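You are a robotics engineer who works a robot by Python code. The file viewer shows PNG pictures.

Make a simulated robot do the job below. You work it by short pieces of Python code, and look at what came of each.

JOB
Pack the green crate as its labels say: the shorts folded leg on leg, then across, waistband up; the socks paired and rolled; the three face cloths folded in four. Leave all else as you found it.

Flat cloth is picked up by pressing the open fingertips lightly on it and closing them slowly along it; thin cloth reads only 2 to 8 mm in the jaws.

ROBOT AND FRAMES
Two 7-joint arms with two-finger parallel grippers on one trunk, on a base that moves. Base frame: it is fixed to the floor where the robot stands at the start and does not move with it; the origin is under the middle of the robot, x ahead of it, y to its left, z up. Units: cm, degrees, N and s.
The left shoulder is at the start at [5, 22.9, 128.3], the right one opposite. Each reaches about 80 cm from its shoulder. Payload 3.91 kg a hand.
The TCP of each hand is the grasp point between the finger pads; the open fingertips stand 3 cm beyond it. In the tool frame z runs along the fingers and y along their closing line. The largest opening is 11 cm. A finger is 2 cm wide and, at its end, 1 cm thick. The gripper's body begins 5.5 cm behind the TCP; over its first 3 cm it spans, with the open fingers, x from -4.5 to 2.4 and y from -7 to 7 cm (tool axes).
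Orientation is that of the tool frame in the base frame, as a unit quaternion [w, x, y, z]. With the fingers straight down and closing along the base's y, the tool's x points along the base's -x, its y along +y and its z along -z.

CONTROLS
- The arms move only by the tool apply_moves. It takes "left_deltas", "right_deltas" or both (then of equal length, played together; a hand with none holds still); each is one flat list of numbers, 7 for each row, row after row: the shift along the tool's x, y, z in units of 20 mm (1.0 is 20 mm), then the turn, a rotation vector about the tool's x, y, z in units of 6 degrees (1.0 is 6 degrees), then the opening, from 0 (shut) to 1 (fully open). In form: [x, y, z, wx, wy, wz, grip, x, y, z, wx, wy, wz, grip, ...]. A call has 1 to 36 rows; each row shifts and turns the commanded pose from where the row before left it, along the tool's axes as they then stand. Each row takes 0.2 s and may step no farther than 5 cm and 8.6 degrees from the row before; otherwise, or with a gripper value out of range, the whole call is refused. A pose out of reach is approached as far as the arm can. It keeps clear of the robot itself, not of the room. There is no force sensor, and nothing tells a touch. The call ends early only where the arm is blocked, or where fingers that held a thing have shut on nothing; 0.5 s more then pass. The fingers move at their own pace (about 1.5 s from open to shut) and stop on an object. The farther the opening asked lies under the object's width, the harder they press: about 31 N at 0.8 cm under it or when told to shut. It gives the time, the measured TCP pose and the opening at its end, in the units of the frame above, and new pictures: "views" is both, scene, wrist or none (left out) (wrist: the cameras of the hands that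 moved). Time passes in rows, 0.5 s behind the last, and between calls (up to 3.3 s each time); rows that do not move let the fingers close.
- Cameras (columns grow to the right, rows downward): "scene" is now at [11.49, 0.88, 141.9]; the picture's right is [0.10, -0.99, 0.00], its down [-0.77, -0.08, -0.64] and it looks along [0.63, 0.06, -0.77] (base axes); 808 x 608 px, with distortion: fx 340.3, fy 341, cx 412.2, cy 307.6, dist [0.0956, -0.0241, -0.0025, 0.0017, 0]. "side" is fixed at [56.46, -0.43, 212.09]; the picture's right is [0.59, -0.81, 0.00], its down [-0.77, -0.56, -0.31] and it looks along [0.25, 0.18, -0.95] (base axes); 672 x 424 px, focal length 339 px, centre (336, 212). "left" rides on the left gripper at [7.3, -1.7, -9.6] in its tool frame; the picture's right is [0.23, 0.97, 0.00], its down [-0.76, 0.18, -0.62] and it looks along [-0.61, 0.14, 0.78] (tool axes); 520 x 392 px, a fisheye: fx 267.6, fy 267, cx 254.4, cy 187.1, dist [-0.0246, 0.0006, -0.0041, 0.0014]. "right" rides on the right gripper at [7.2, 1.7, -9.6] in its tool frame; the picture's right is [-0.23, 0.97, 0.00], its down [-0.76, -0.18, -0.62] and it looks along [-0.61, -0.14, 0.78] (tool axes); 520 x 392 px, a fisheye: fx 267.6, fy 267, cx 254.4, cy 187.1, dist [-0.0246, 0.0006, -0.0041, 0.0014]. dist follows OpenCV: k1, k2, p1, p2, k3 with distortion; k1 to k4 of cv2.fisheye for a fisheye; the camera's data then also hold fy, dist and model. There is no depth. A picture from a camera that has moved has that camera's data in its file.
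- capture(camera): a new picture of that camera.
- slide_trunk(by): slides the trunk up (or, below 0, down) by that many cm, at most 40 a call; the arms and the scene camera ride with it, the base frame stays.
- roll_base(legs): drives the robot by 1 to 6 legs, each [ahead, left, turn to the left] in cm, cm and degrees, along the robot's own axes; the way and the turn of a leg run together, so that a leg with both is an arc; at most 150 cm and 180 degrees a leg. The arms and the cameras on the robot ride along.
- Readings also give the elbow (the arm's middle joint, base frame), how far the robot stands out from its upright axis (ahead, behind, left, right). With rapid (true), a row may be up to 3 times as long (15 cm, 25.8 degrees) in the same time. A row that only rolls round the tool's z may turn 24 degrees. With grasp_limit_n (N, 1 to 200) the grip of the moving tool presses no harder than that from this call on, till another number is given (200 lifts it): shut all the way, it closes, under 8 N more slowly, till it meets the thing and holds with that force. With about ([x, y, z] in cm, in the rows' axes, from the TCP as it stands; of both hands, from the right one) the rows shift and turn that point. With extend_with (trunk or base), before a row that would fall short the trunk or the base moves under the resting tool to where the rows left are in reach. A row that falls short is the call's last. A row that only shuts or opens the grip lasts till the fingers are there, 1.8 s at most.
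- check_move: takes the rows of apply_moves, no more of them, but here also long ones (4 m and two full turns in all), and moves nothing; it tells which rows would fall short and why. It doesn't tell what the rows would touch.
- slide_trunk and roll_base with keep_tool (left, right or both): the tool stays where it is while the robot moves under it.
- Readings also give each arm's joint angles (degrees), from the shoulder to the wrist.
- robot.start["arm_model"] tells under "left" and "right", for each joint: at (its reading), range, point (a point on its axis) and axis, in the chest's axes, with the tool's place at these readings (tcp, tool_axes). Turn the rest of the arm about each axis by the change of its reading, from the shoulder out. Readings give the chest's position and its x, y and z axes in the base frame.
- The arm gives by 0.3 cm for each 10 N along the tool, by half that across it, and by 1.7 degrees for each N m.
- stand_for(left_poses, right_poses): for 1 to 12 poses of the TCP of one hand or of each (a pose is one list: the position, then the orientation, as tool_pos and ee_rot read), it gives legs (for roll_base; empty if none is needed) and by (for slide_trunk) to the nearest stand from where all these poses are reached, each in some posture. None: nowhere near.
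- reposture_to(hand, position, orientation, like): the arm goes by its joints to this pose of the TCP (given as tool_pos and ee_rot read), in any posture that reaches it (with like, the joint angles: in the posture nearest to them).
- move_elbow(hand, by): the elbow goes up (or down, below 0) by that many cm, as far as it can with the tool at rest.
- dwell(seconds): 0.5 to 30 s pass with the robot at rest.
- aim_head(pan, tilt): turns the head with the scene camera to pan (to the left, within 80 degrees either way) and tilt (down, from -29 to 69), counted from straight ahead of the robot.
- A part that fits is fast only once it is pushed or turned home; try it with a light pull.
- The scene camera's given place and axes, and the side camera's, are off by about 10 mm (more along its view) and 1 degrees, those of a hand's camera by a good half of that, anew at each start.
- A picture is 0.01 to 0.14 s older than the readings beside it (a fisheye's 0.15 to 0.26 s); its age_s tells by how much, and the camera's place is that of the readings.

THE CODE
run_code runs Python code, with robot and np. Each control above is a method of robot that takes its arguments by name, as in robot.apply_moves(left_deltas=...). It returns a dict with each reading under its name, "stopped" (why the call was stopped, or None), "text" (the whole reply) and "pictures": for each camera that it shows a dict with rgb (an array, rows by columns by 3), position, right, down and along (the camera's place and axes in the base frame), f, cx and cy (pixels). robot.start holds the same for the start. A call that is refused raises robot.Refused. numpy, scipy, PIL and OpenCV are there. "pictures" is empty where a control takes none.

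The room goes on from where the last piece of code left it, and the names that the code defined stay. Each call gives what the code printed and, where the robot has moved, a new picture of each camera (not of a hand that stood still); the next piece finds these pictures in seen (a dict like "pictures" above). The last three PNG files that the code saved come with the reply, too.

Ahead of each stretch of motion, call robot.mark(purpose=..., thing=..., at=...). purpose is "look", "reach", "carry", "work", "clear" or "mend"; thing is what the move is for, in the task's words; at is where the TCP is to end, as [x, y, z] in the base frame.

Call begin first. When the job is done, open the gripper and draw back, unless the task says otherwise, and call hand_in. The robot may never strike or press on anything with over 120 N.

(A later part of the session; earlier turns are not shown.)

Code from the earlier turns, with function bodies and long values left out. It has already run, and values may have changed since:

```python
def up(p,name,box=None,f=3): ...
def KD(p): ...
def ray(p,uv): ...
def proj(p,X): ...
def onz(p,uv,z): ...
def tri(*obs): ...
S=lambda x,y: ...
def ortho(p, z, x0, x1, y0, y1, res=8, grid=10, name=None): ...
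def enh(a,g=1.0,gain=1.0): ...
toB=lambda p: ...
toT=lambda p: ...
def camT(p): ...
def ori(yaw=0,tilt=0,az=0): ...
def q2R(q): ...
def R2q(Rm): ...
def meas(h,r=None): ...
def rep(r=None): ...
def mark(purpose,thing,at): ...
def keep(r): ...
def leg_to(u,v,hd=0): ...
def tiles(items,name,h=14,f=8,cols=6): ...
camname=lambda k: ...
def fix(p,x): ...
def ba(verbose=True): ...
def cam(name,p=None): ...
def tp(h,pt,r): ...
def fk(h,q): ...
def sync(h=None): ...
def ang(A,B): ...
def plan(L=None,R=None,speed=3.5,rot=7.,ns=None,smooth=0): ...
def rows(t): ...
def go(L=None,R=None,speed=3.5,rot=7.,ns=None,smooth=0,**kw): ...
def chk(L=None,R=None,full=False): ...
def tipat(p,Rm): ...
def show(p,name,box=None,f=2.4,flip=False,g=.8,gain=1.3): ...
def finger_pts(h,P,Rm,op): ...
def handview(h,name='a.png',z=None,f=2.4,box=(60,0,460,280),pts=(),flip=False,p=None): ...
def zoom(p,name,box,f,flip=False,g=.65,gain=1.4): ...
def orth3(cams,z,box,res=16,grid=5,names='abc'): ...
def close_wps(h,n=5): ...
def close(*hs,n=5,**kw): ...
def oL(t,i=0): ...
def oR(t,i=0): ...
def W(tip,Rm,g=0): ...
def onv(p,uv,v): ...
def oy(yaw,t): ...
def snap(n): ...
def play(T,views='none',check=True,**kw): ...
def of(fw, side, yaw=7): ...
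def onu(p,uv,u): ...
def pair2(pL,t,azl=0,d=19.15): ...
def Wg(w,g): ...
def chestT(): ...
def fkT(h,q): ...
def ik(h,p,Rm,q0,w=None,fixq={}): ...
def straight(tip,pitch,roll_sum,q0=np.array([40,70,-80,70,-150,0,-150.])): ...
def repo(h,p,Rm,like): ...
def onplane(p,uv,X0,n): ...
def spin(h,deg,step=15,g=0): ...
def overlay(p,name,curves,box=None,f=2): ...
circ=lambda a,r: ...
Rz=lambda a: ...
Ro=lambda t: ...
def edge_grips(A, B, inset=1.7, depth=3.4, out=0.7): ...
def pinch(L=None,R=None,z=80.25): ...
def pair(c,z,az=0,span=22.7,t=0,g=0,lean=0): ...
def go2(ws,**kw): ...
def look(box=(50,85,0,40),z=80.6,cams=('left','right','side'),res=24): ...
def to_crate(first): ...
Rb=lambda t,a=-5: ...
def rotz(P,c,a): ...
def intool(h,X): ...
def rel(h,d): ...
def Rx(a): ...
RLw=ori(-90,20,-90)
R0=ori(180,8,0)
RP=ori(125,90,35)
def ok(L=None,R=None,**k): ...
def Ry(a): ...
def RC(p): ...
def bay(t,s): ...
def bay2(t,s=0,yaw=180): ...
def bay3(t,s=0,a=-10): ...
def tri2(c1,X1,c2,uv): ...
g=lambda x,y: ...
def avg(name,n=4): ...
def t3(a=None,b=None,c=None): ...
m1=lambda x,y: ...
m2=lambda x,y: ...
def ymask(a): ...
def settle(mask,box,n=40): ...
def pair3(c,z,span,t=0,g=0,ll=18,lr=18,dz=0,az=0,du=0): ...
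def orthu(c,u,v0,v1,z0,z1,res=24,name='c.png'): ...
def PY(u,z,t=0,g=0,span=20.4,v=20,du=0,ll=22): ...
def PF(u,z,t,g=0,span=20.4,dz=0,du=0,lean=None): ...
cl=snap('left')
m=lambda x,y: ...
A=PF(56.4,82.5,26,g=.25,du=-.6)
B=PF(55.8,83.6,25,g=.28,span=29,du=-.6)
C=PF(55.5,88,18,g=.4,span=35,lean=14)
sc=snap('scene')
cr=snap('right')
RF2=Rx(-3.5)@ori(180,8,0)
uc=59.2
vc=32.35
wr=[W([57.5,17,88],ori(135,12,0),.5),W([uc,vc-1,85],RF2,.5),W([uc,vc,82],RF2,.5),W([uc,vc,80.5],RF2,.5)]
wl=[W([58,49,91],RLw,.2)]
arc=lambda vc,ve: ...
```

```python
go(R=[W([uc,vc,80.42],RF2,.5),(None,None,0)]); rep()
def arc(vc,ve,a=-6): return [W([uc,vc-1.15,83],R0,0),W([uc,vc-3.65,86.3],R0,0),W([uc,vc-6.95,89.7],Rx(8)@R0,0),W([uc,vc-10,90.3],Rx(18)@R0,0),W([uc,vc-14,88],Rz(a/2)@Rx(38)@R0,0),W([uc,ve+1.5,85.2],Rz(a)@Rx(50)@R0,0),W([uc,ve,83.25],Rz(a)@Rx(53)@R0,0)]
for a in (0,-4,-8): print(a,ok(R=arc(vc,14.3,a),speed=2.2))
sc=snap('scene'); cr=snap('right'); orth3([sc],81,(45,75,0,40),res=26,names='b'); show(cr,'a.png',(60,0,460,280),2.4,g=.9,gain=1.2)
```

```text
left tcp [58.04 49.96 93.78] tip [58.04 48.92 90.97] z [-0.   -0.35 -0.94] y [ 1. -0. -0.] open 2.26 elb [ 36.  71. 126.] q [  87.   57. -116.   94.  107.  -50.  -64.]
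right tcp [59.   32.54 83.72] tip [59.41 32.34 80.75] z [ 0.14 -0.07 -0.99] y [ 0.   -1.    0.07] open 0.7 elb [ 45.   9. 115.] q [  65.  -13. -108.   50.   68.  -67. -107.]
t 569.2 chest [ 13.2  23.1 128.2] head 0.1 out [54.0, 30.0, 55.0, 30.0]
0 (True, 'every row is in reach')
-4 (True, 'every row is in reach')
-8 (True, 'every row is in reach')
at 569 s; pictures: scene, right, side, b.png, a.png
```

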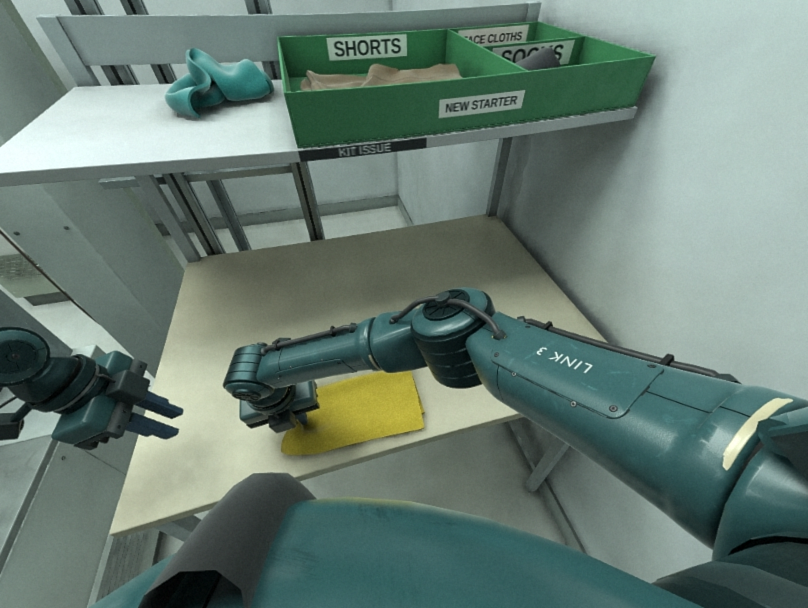

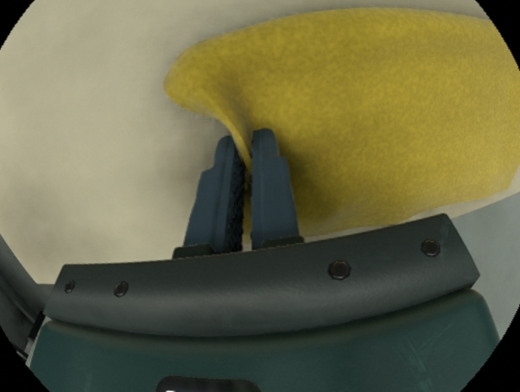

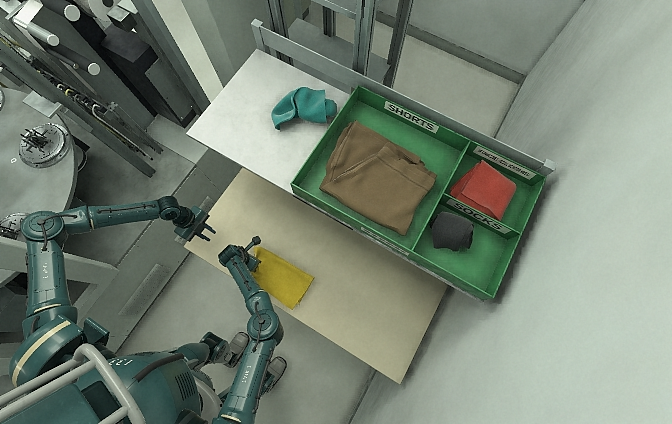

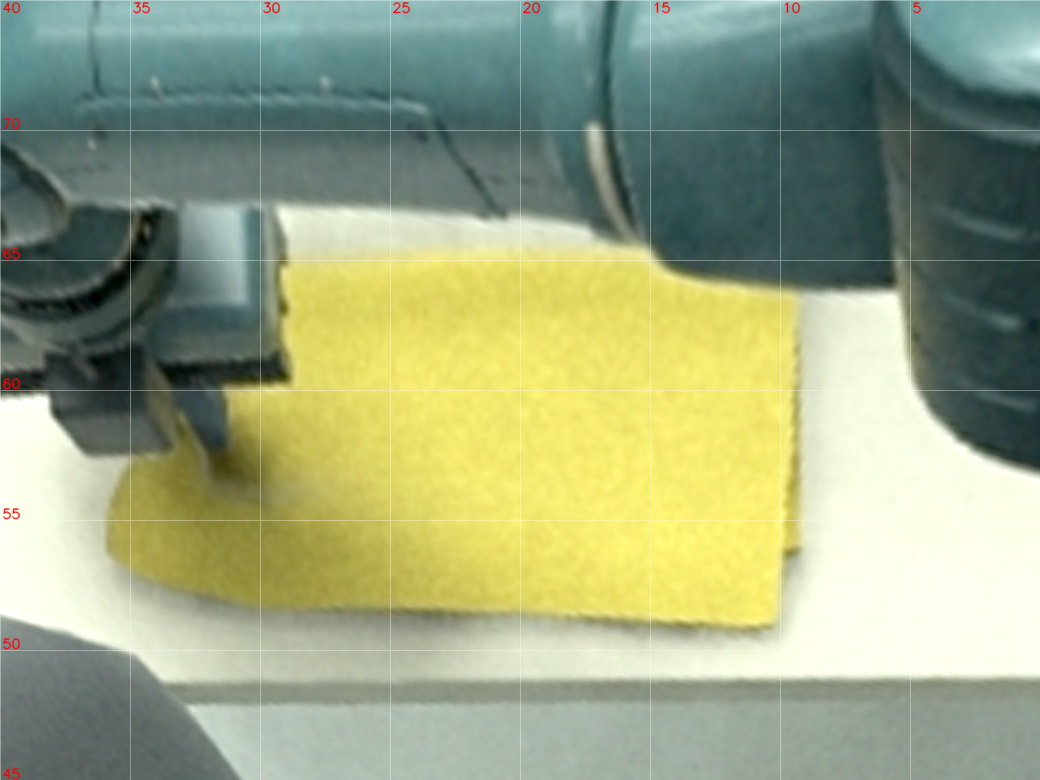

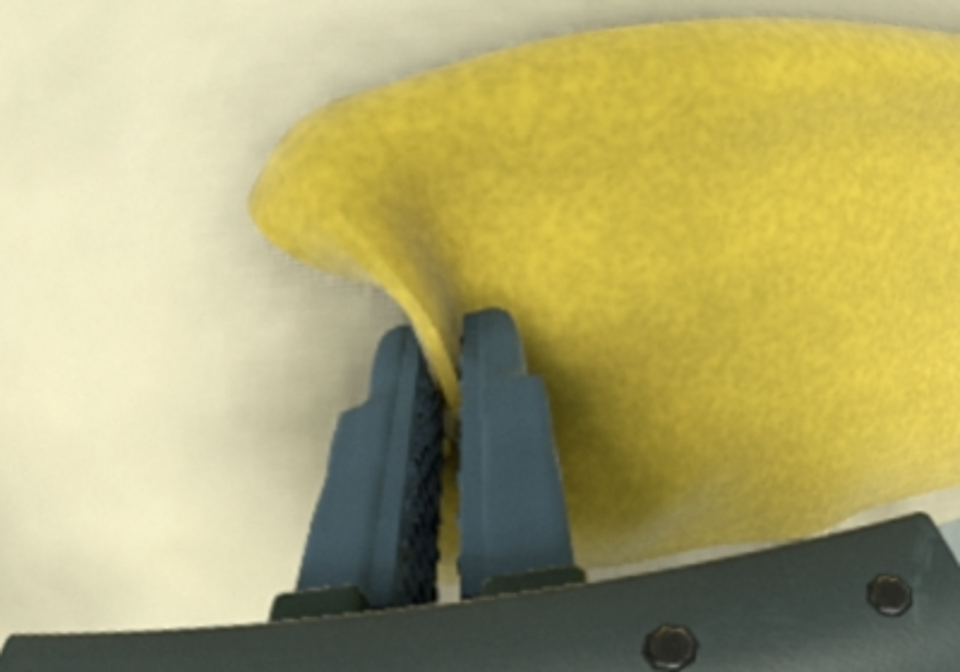

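```python
A=arc(vc,13.9,-3)
mark('work','yellow face cloth, second fold',A[-1][0])
go(R=A[:4],speed=2.2); rep()
cr=snap('right'); sc=snap('scene')
show(cr,'b.png',(0,0,520,392),2.2,g=.9,gain=1.2); show(sc,'c.png',(260,310,470,470),5,g=.9,gain=1.2)
```

```text
left tcp [58.07 50.01 93.75] tip [58.07 48.97 90.94] z [-0.   -0.35 -0.94] y [ 1. -0.  0.] open 2.26 elb [ 36.  71. 126.] q [  87.   57. -116.   94.  107.  -50.  -64.]
right tcp [58.89 21.45 93.23] tip [59.32 22.35 90.4 ] z [ 0.14  0.3  -0.94] y [-0.   -0.95 -0.31] open 0.61 elb [ 46. -11. 120.] q [  73.   25. -100.   94.   70.  -55. -104.]
t 571.6 chest [ 13.2  23.1 128.3] head 0.1 out [54.0, 30.0, 55.0, 40.0]
at 572 s; pictures: scene, right, side, b.png, c.png
```

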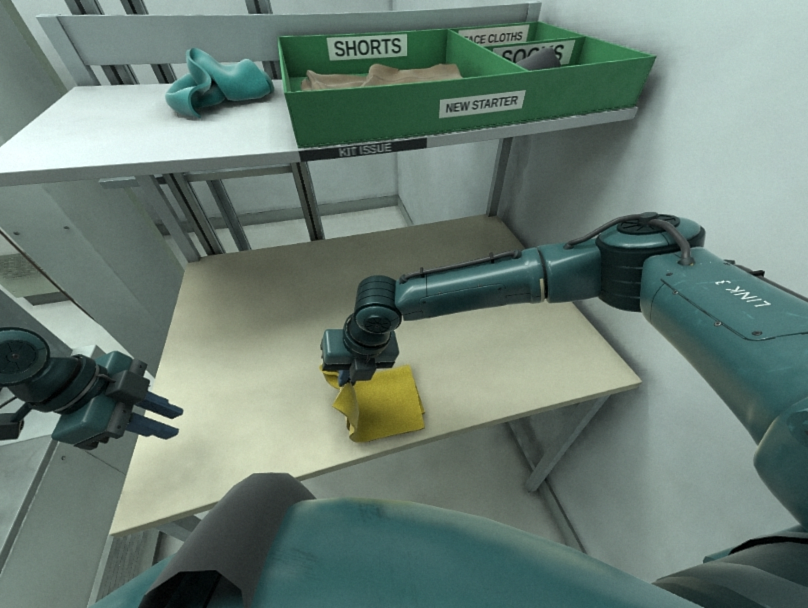

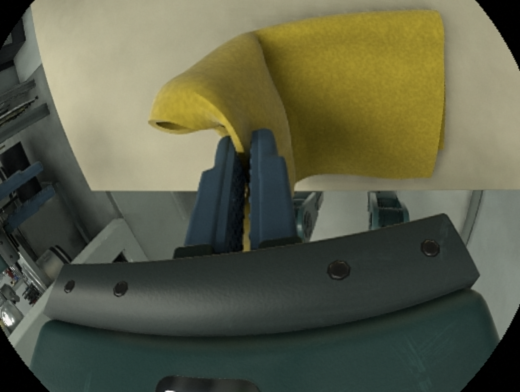

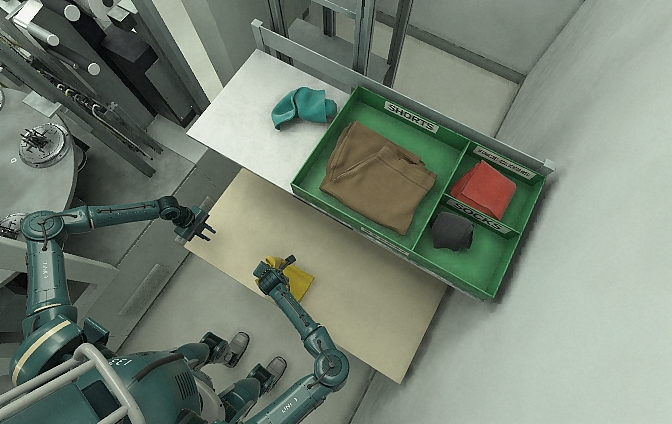

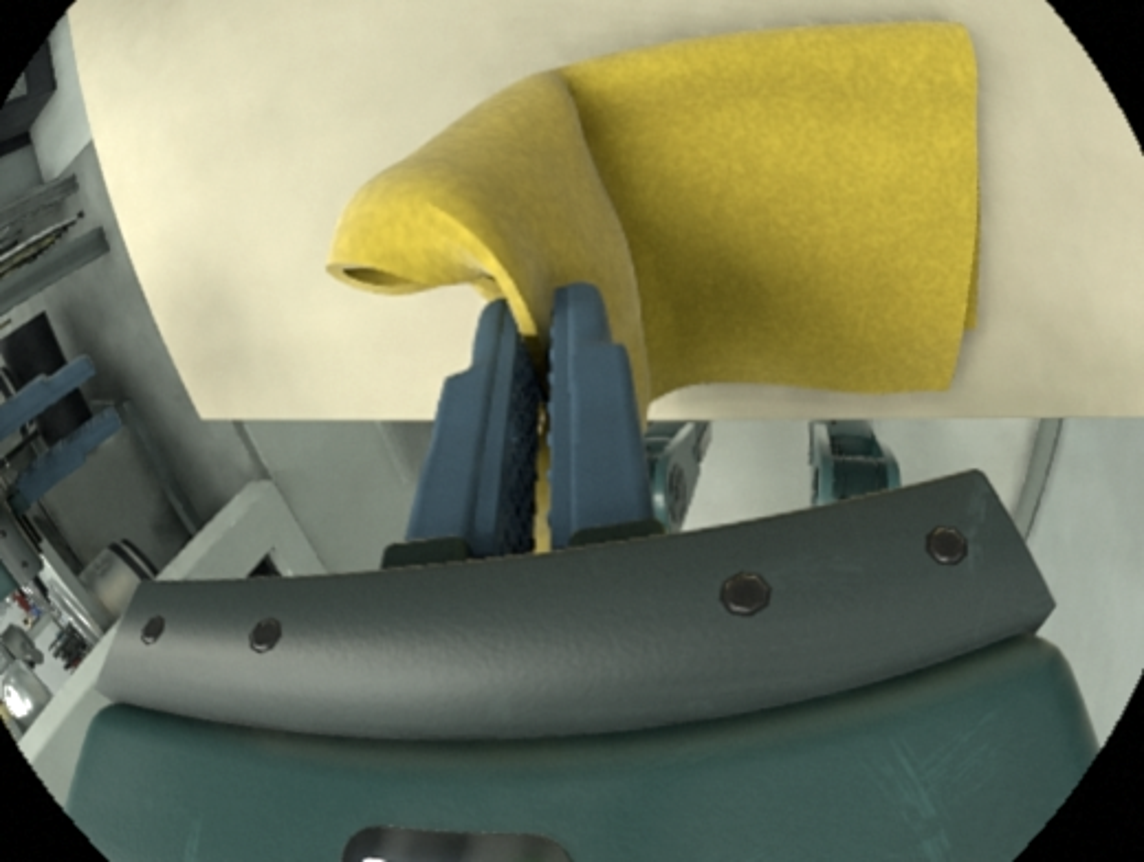

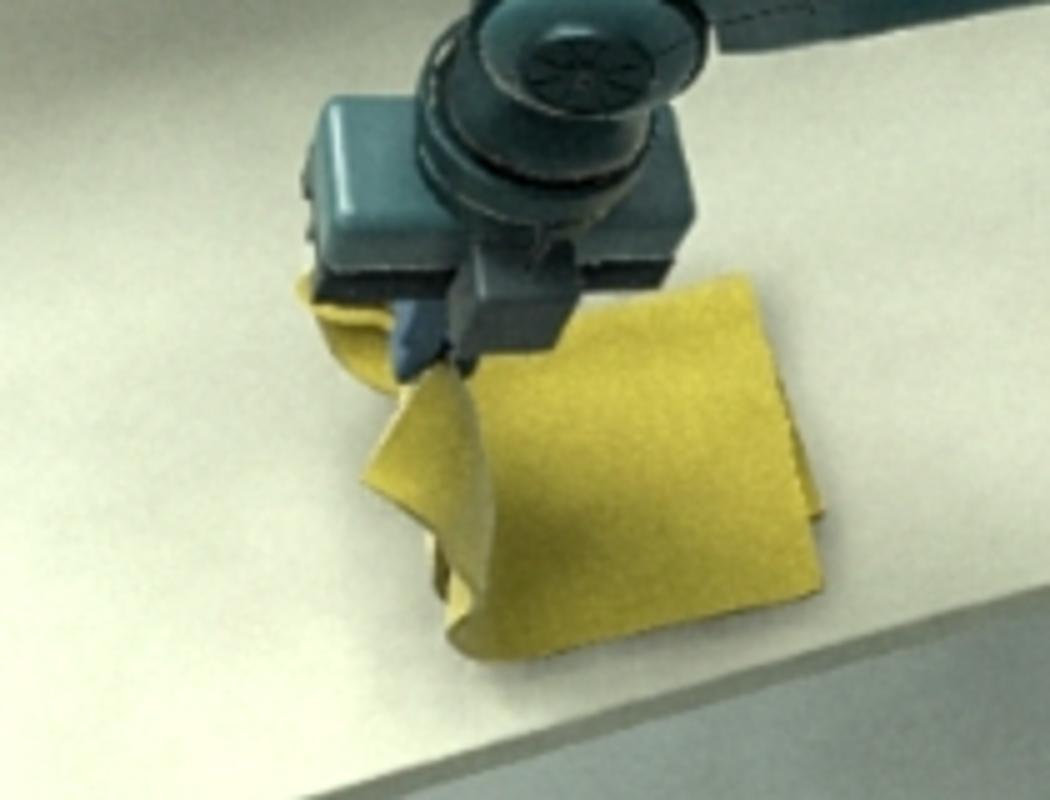

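```python
go(R=A[4:],speed=2); rep()
cr=snap('right'); sc=snap('scene')
show(cr,'a.png',(0,0,520,392),2.2,g=.9,gain=1.2); show(sc,'b.png',(290,320,500,480),5,g=.9,gain=1.2)
orth3([sc],81.2,(45,75,0,35),res=26,names='c')
```

```text
left tcp [58.07 49.98 93.81] tip [58.07 48.94 91.  ] z [-0.   -0.35 -0.94] y [ 1. -0.  0.] open 2.26 elb [ 36.  71. 126.] q [  87.   57. -117.   94.  107.  -50.  -64.]
right tcp [58.77 11.43 85.11] tip [59.31 13.78 83.33] z [ 0.18  0.78 -0.59] y [-0.03 -0.6  -0.8 ] open 0.55 elb [ 32. -19. 108.] q [  33.   41.  -64.   81.  109.  -38. -173.]
t 573.7 chest [ 13.2  23.1 128.4] head 0.1 out [53.0, 30.0, 55.0, 49.0]
at 574 s; pictures: scene, right, side, a.png, b.png, c.png
```

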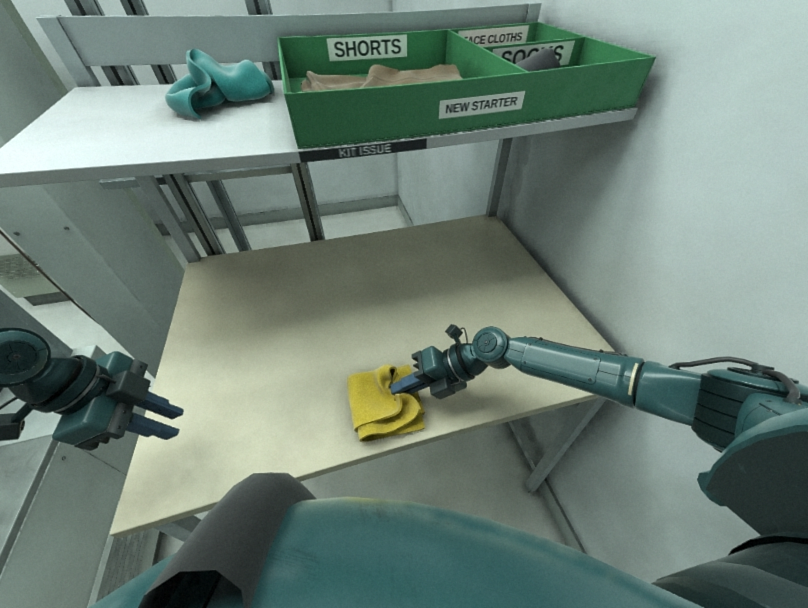

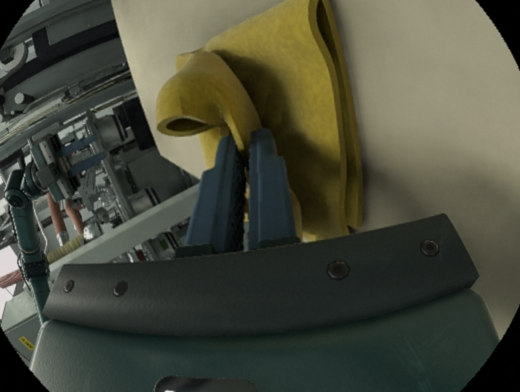

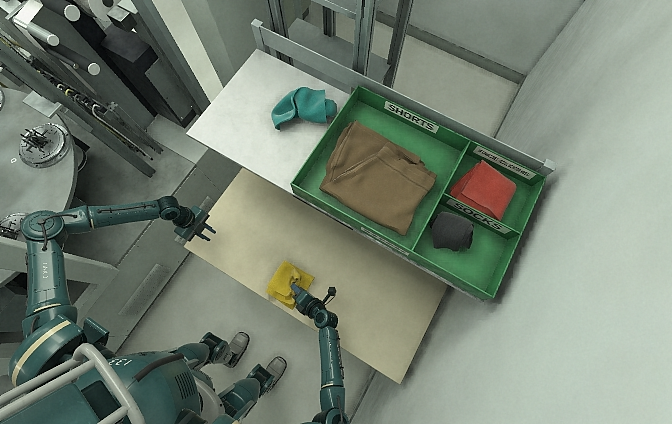

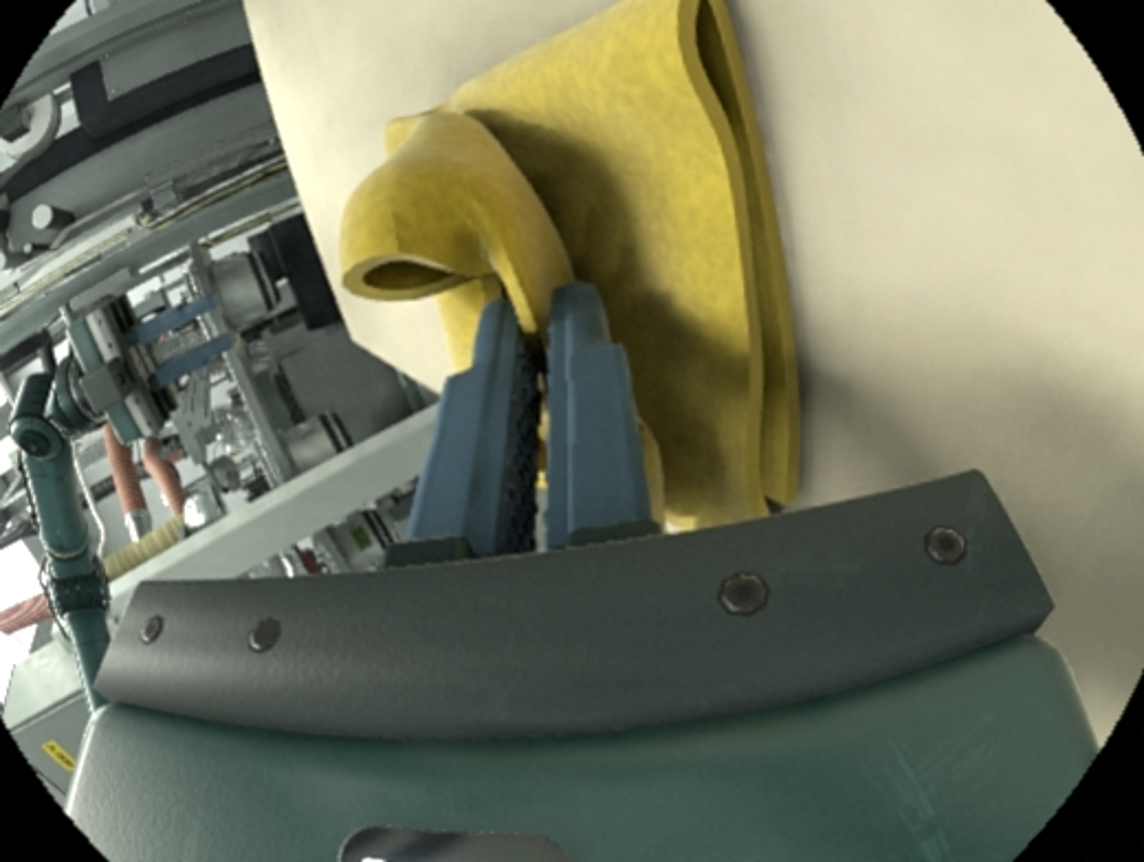

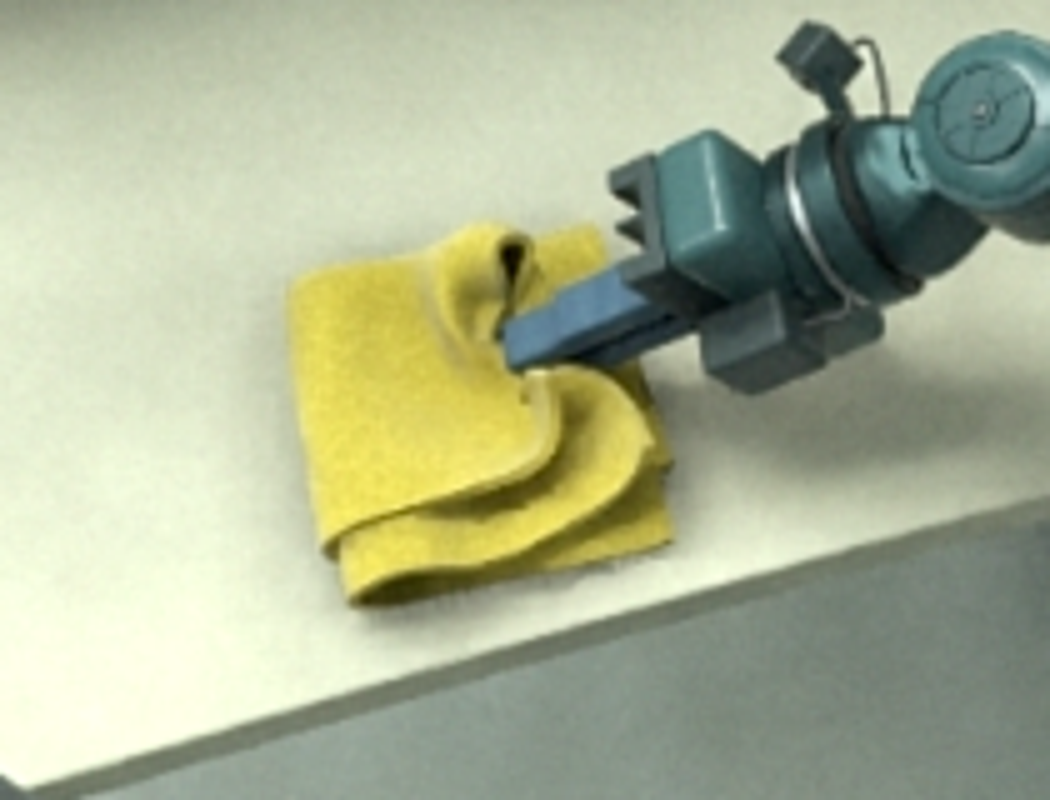

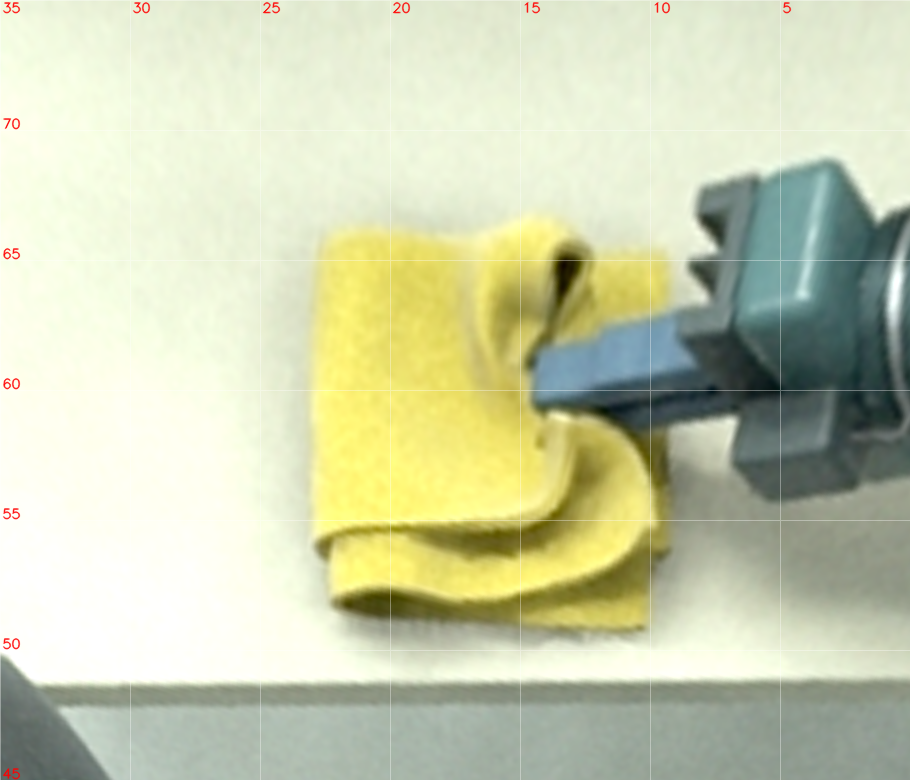

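```python
R1=Rz(-6)@Rx(53)@R0; R2=Rz(-20)@Rx(52)@R0
w1=[W([58.8,12.9,83.2],R1,0)]
w2=[W([58.8,12.9,83.4],R1,.2),W([58.7,9.2,83.4],R1,.2),W([58,5.7,83.8],Rz(-10)@Rx(53)@R0,.25),W([55.5,3,86.3],R2,.35)]
print(ok(R=w1+w2))
go(R=w1,speed=1.5)
mark('clear','yellow face cloth',w2[-1][0])
go(R=w2,speed=[1,1.6,2,3],ns=[2]); rep()
cr=snap('right'); sc=snap('scene')
show(cr,'a.png',(0,0,520,392),2.2,g=.9,gain=1.2); show(sc,'b.png',(290,320,500,480),5,g=.9,gain=1.2)
orth3([sc],81.5,(45,75,0,35),res=26,names='c')
```

```text
(True, 'every row is in reach')
left tcp [58.08 49.99 93.75] tip [58.07 48.95 90.94] z [-0.   -0.35 -0.94] y [ 1. -0.  0.] open 2.26 elb [ 36.  71. 126.] q [  87.   57. -117.   94.  107.  -50.  -64.]
right tcp [54.4   0.89 88.17] tip [55.6   2.93 86.34] z [ 0.4   0.68 -0.61] y [-0.21 -0.58 -0.79] open 3.83 elb [ 22. -25. 111.] q [   7.   57.  -38.  100.   97.  -32. -158.]
t 576.9 chest [ 13.2  23.1 128.3] head 0.1 out [51.0, 30.0, 55.0, 55.0]
at 577 s; pictures: scene, right, side, a.png, b.png, c.png
```

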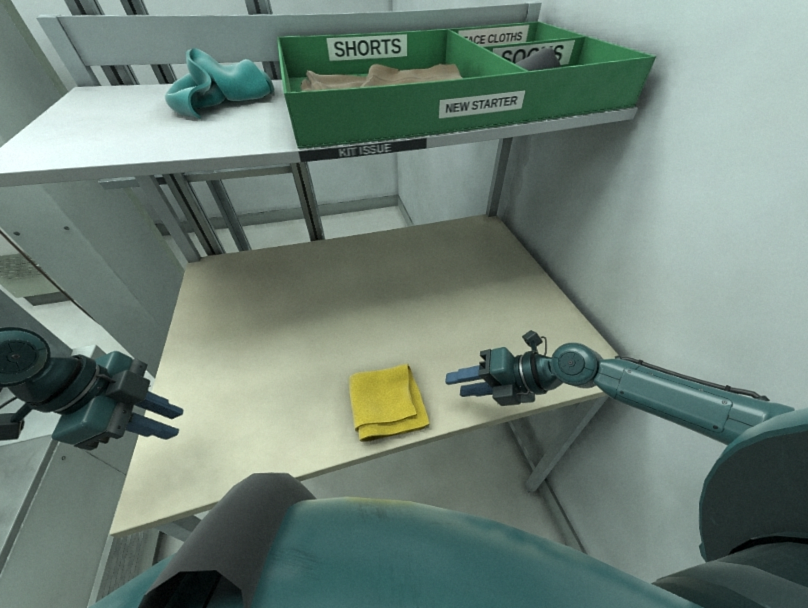

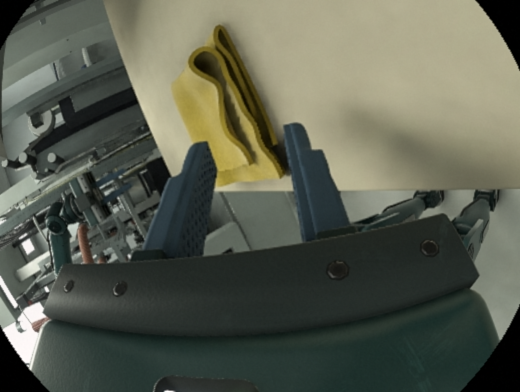

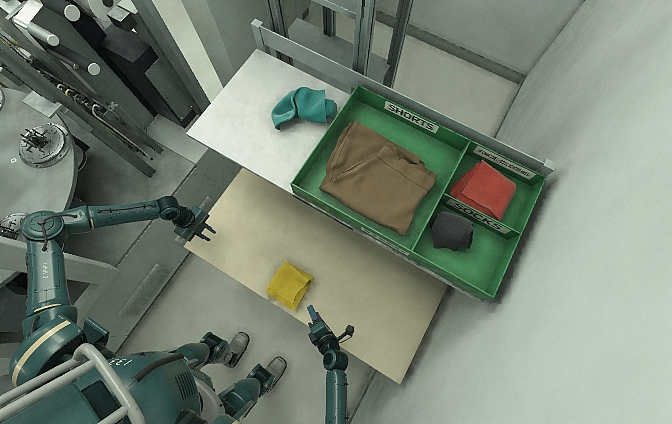

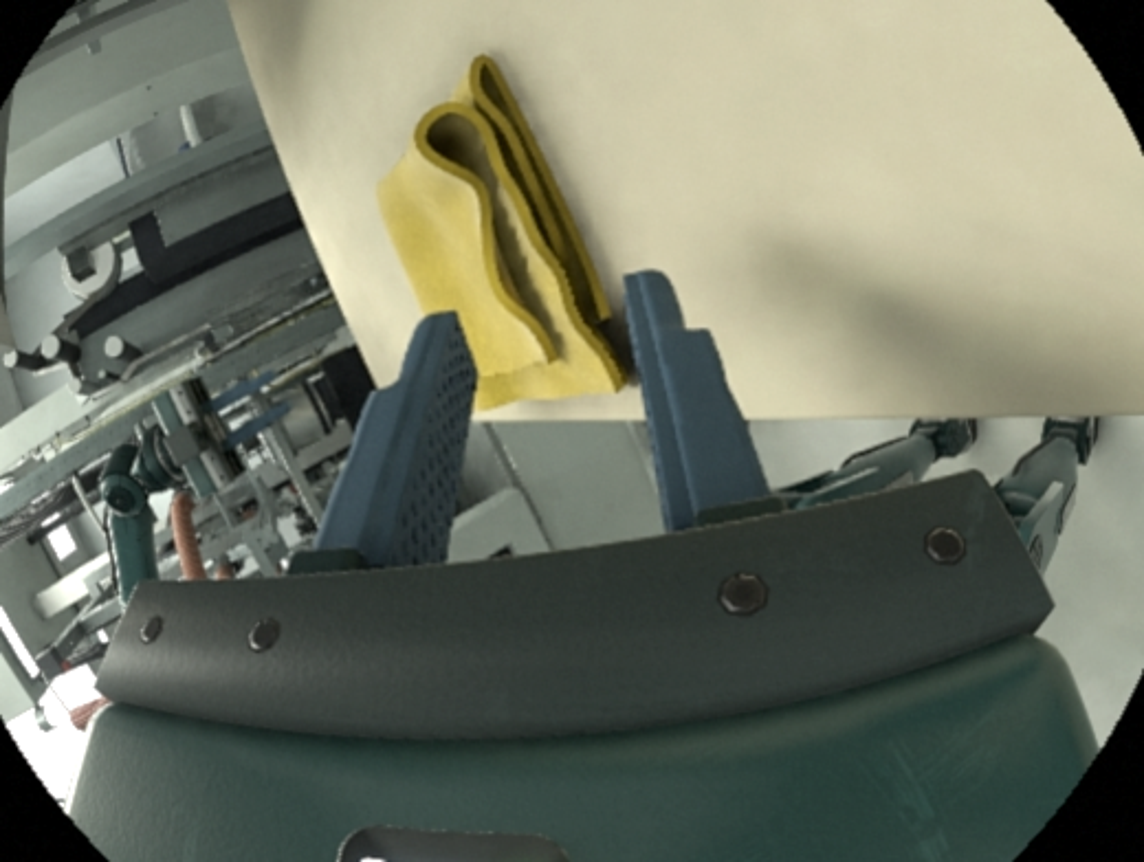

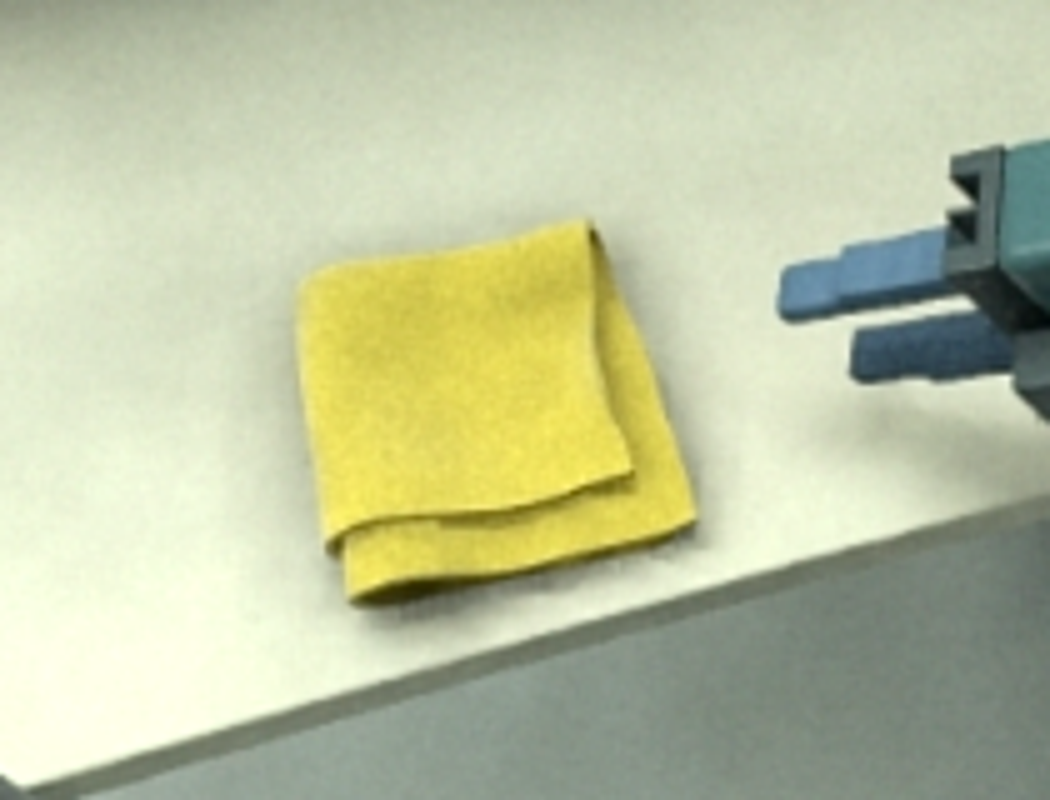

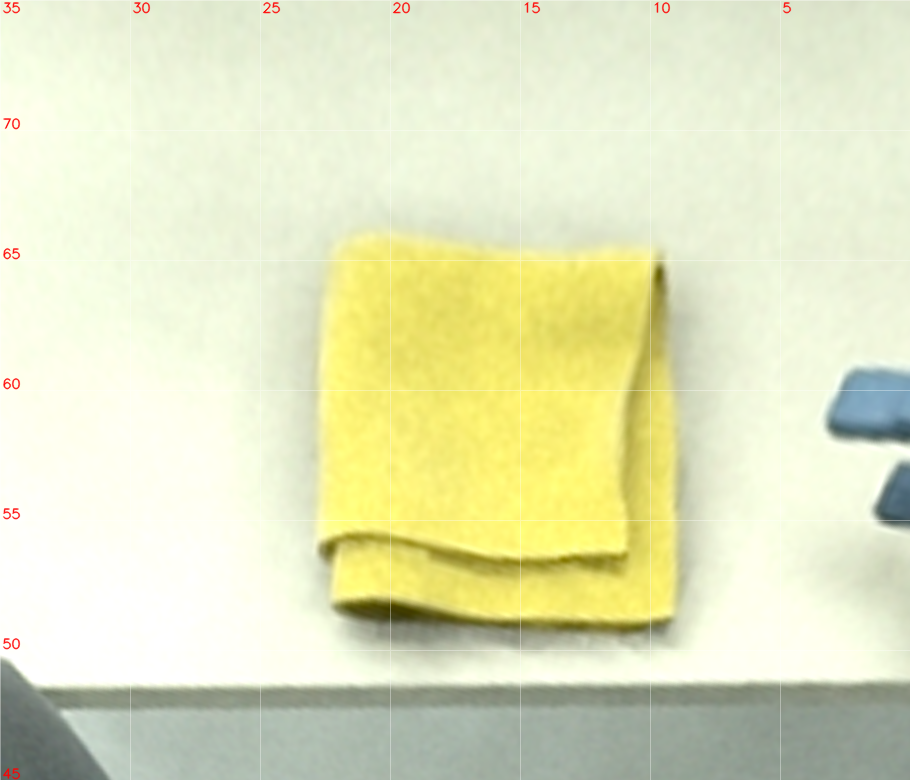

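```python
tv=13.7
wr=[W([50.5,3.5,87],ori(128,62,38),.4),W([45.5,tv-6,85],ori(122,80,32),.41),W([45.6,tv-1.85,81.9],RP,.43),W([48.25,tv,81.8],RP,.43)]
wl=[W([60,36,90],RLw,.2),W([61,23,87],RLw,.2),W([61.3,16.8,84.8],RLw,.2),W([61.3,16.6,83.2],RLw,.2)]
print(ok(L=wl,R=wr,rot=6))
mark('reach','folded yellow face cloth',wr[-1][0])
go(L=wl,R=wr,speed=[3.5,3,2.5,1.5],rot=6); rep()
cr=snap('right'); show(cr,'a.png',(0,0,520,392),2.2)
```

```text
(True, 'every row is in reach')
left tcp [61.34 17.54 86.  ] tip [61.33 16.51 83.18] z [-0.   -0.34 -0.94] y [ 1.   -0.01 -0.  ] open 2.26 elb [ 48.  46. 119.] q [  74.    4. -115.   62.  100.  -43.  -36.]
right tcp [45.86 11.96 81.97] tip [48.31 13.68 81.95] z [ 0.82  0.57 -0.01] y [-0. -0. -1.] open 4.73 elb [  6.   1. 100.] q [-27.  -1.  -0.  84. -54.  46. -48.]
t 582.1 chest [ 13.2  23.1 128.4] head 0.1 out [54.0, 30.0, 30.0, 30.0]
at 582 s; pictures: scene, right, left, side, a.png
```

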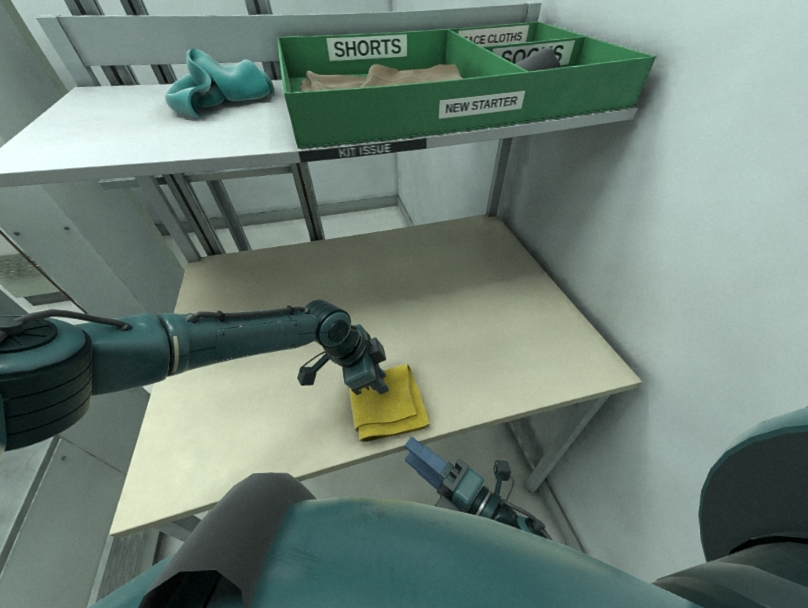

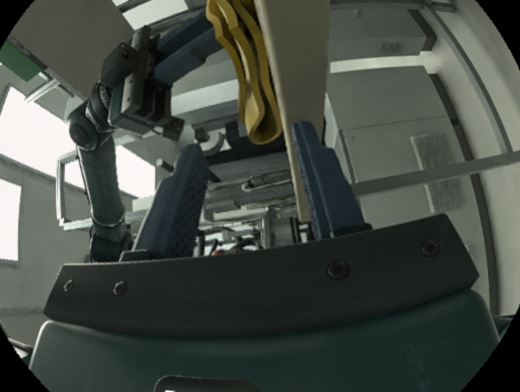

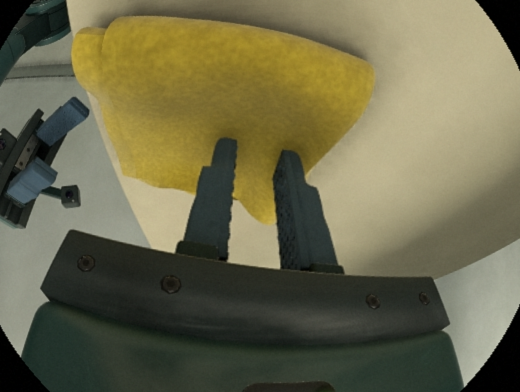

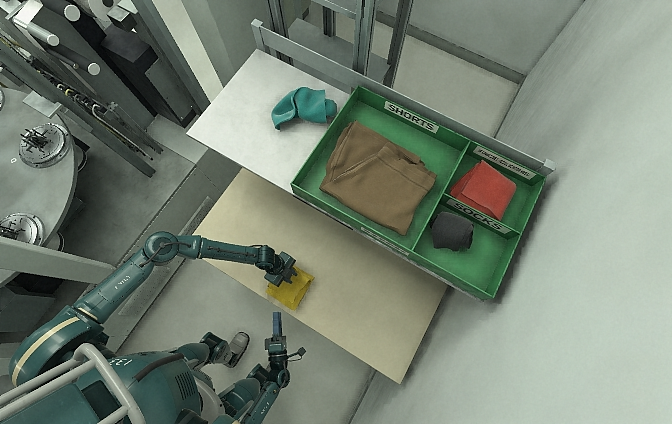

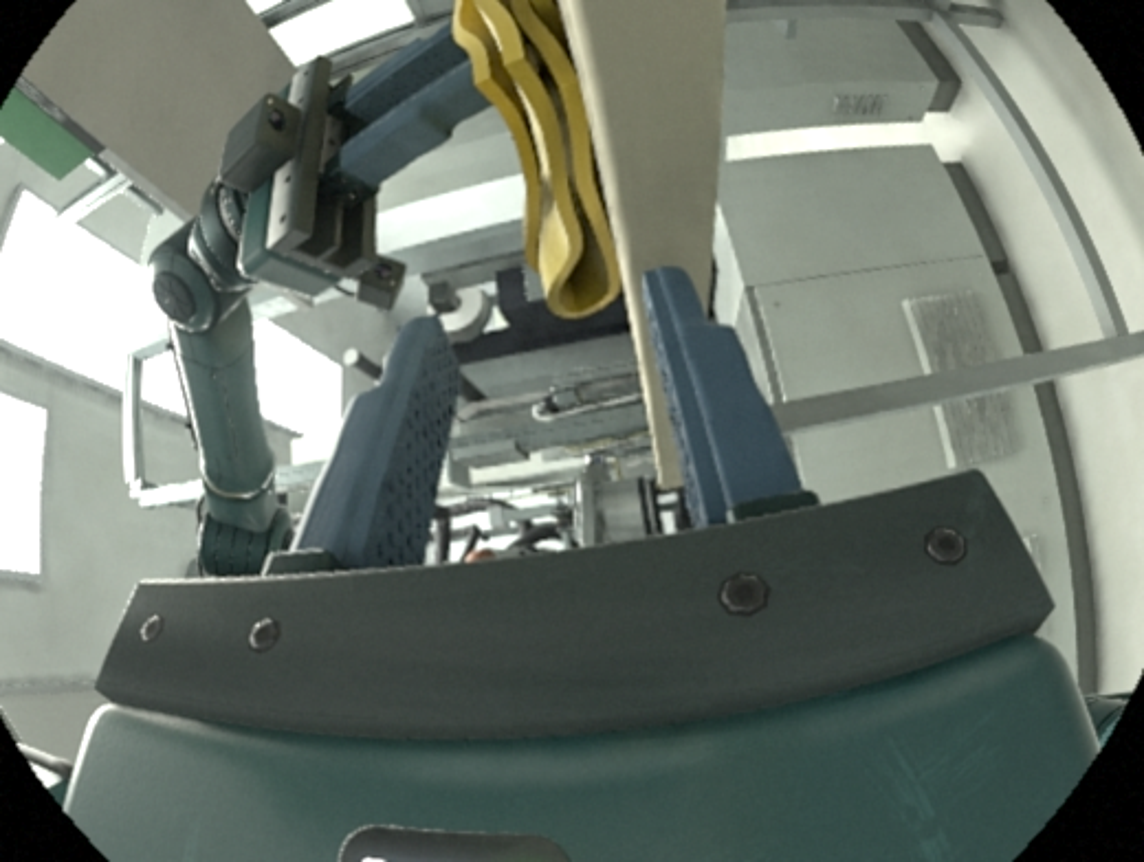

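```python
mark('work','folded yellow face cloth, slide to the table edge',tipat([53,15.6,81.6],RLw))
go(L=[W([61.3,16.6,81.6],RLw,.2),W([53,15.6,81.6],RLw,.2)],speed=[.9,1.3]); rep()
cr=snap('right'); sc=snap('scene')
show(cr,'a.png',(0,0,520,392),2.2); show(sc,'b.png',(300,330,560,550),4.5,g=.9,gain=1.2)
```

```text
left tcp [53.18 16.57 84.53] tip [53.19 15.54 81.71] z [ 0.   -0.34 -0.94] y [ 1. -0.  0.] open 2.15 elb [ 48.  47. 121.] q [  78.    4. -125.   80.   86.  -33.  -10.]
right tcp [45.81 11.95 81.96] tip [48.27 13.67 81.94] z [ 0.82  0.57 -0.01] y [-0. -0. -1.] open 4.73 elb [  6.   1. 100.] q [-27.  -1.  -0.  84. -54.  46. -48.]
t 584.3 chest [ 13.2  23.1 128.4] head 0.1 out [46.0, 30.0, 30.0, 30.0]
at 584 s; pictures: scene, left, side, a.png, b.png
```

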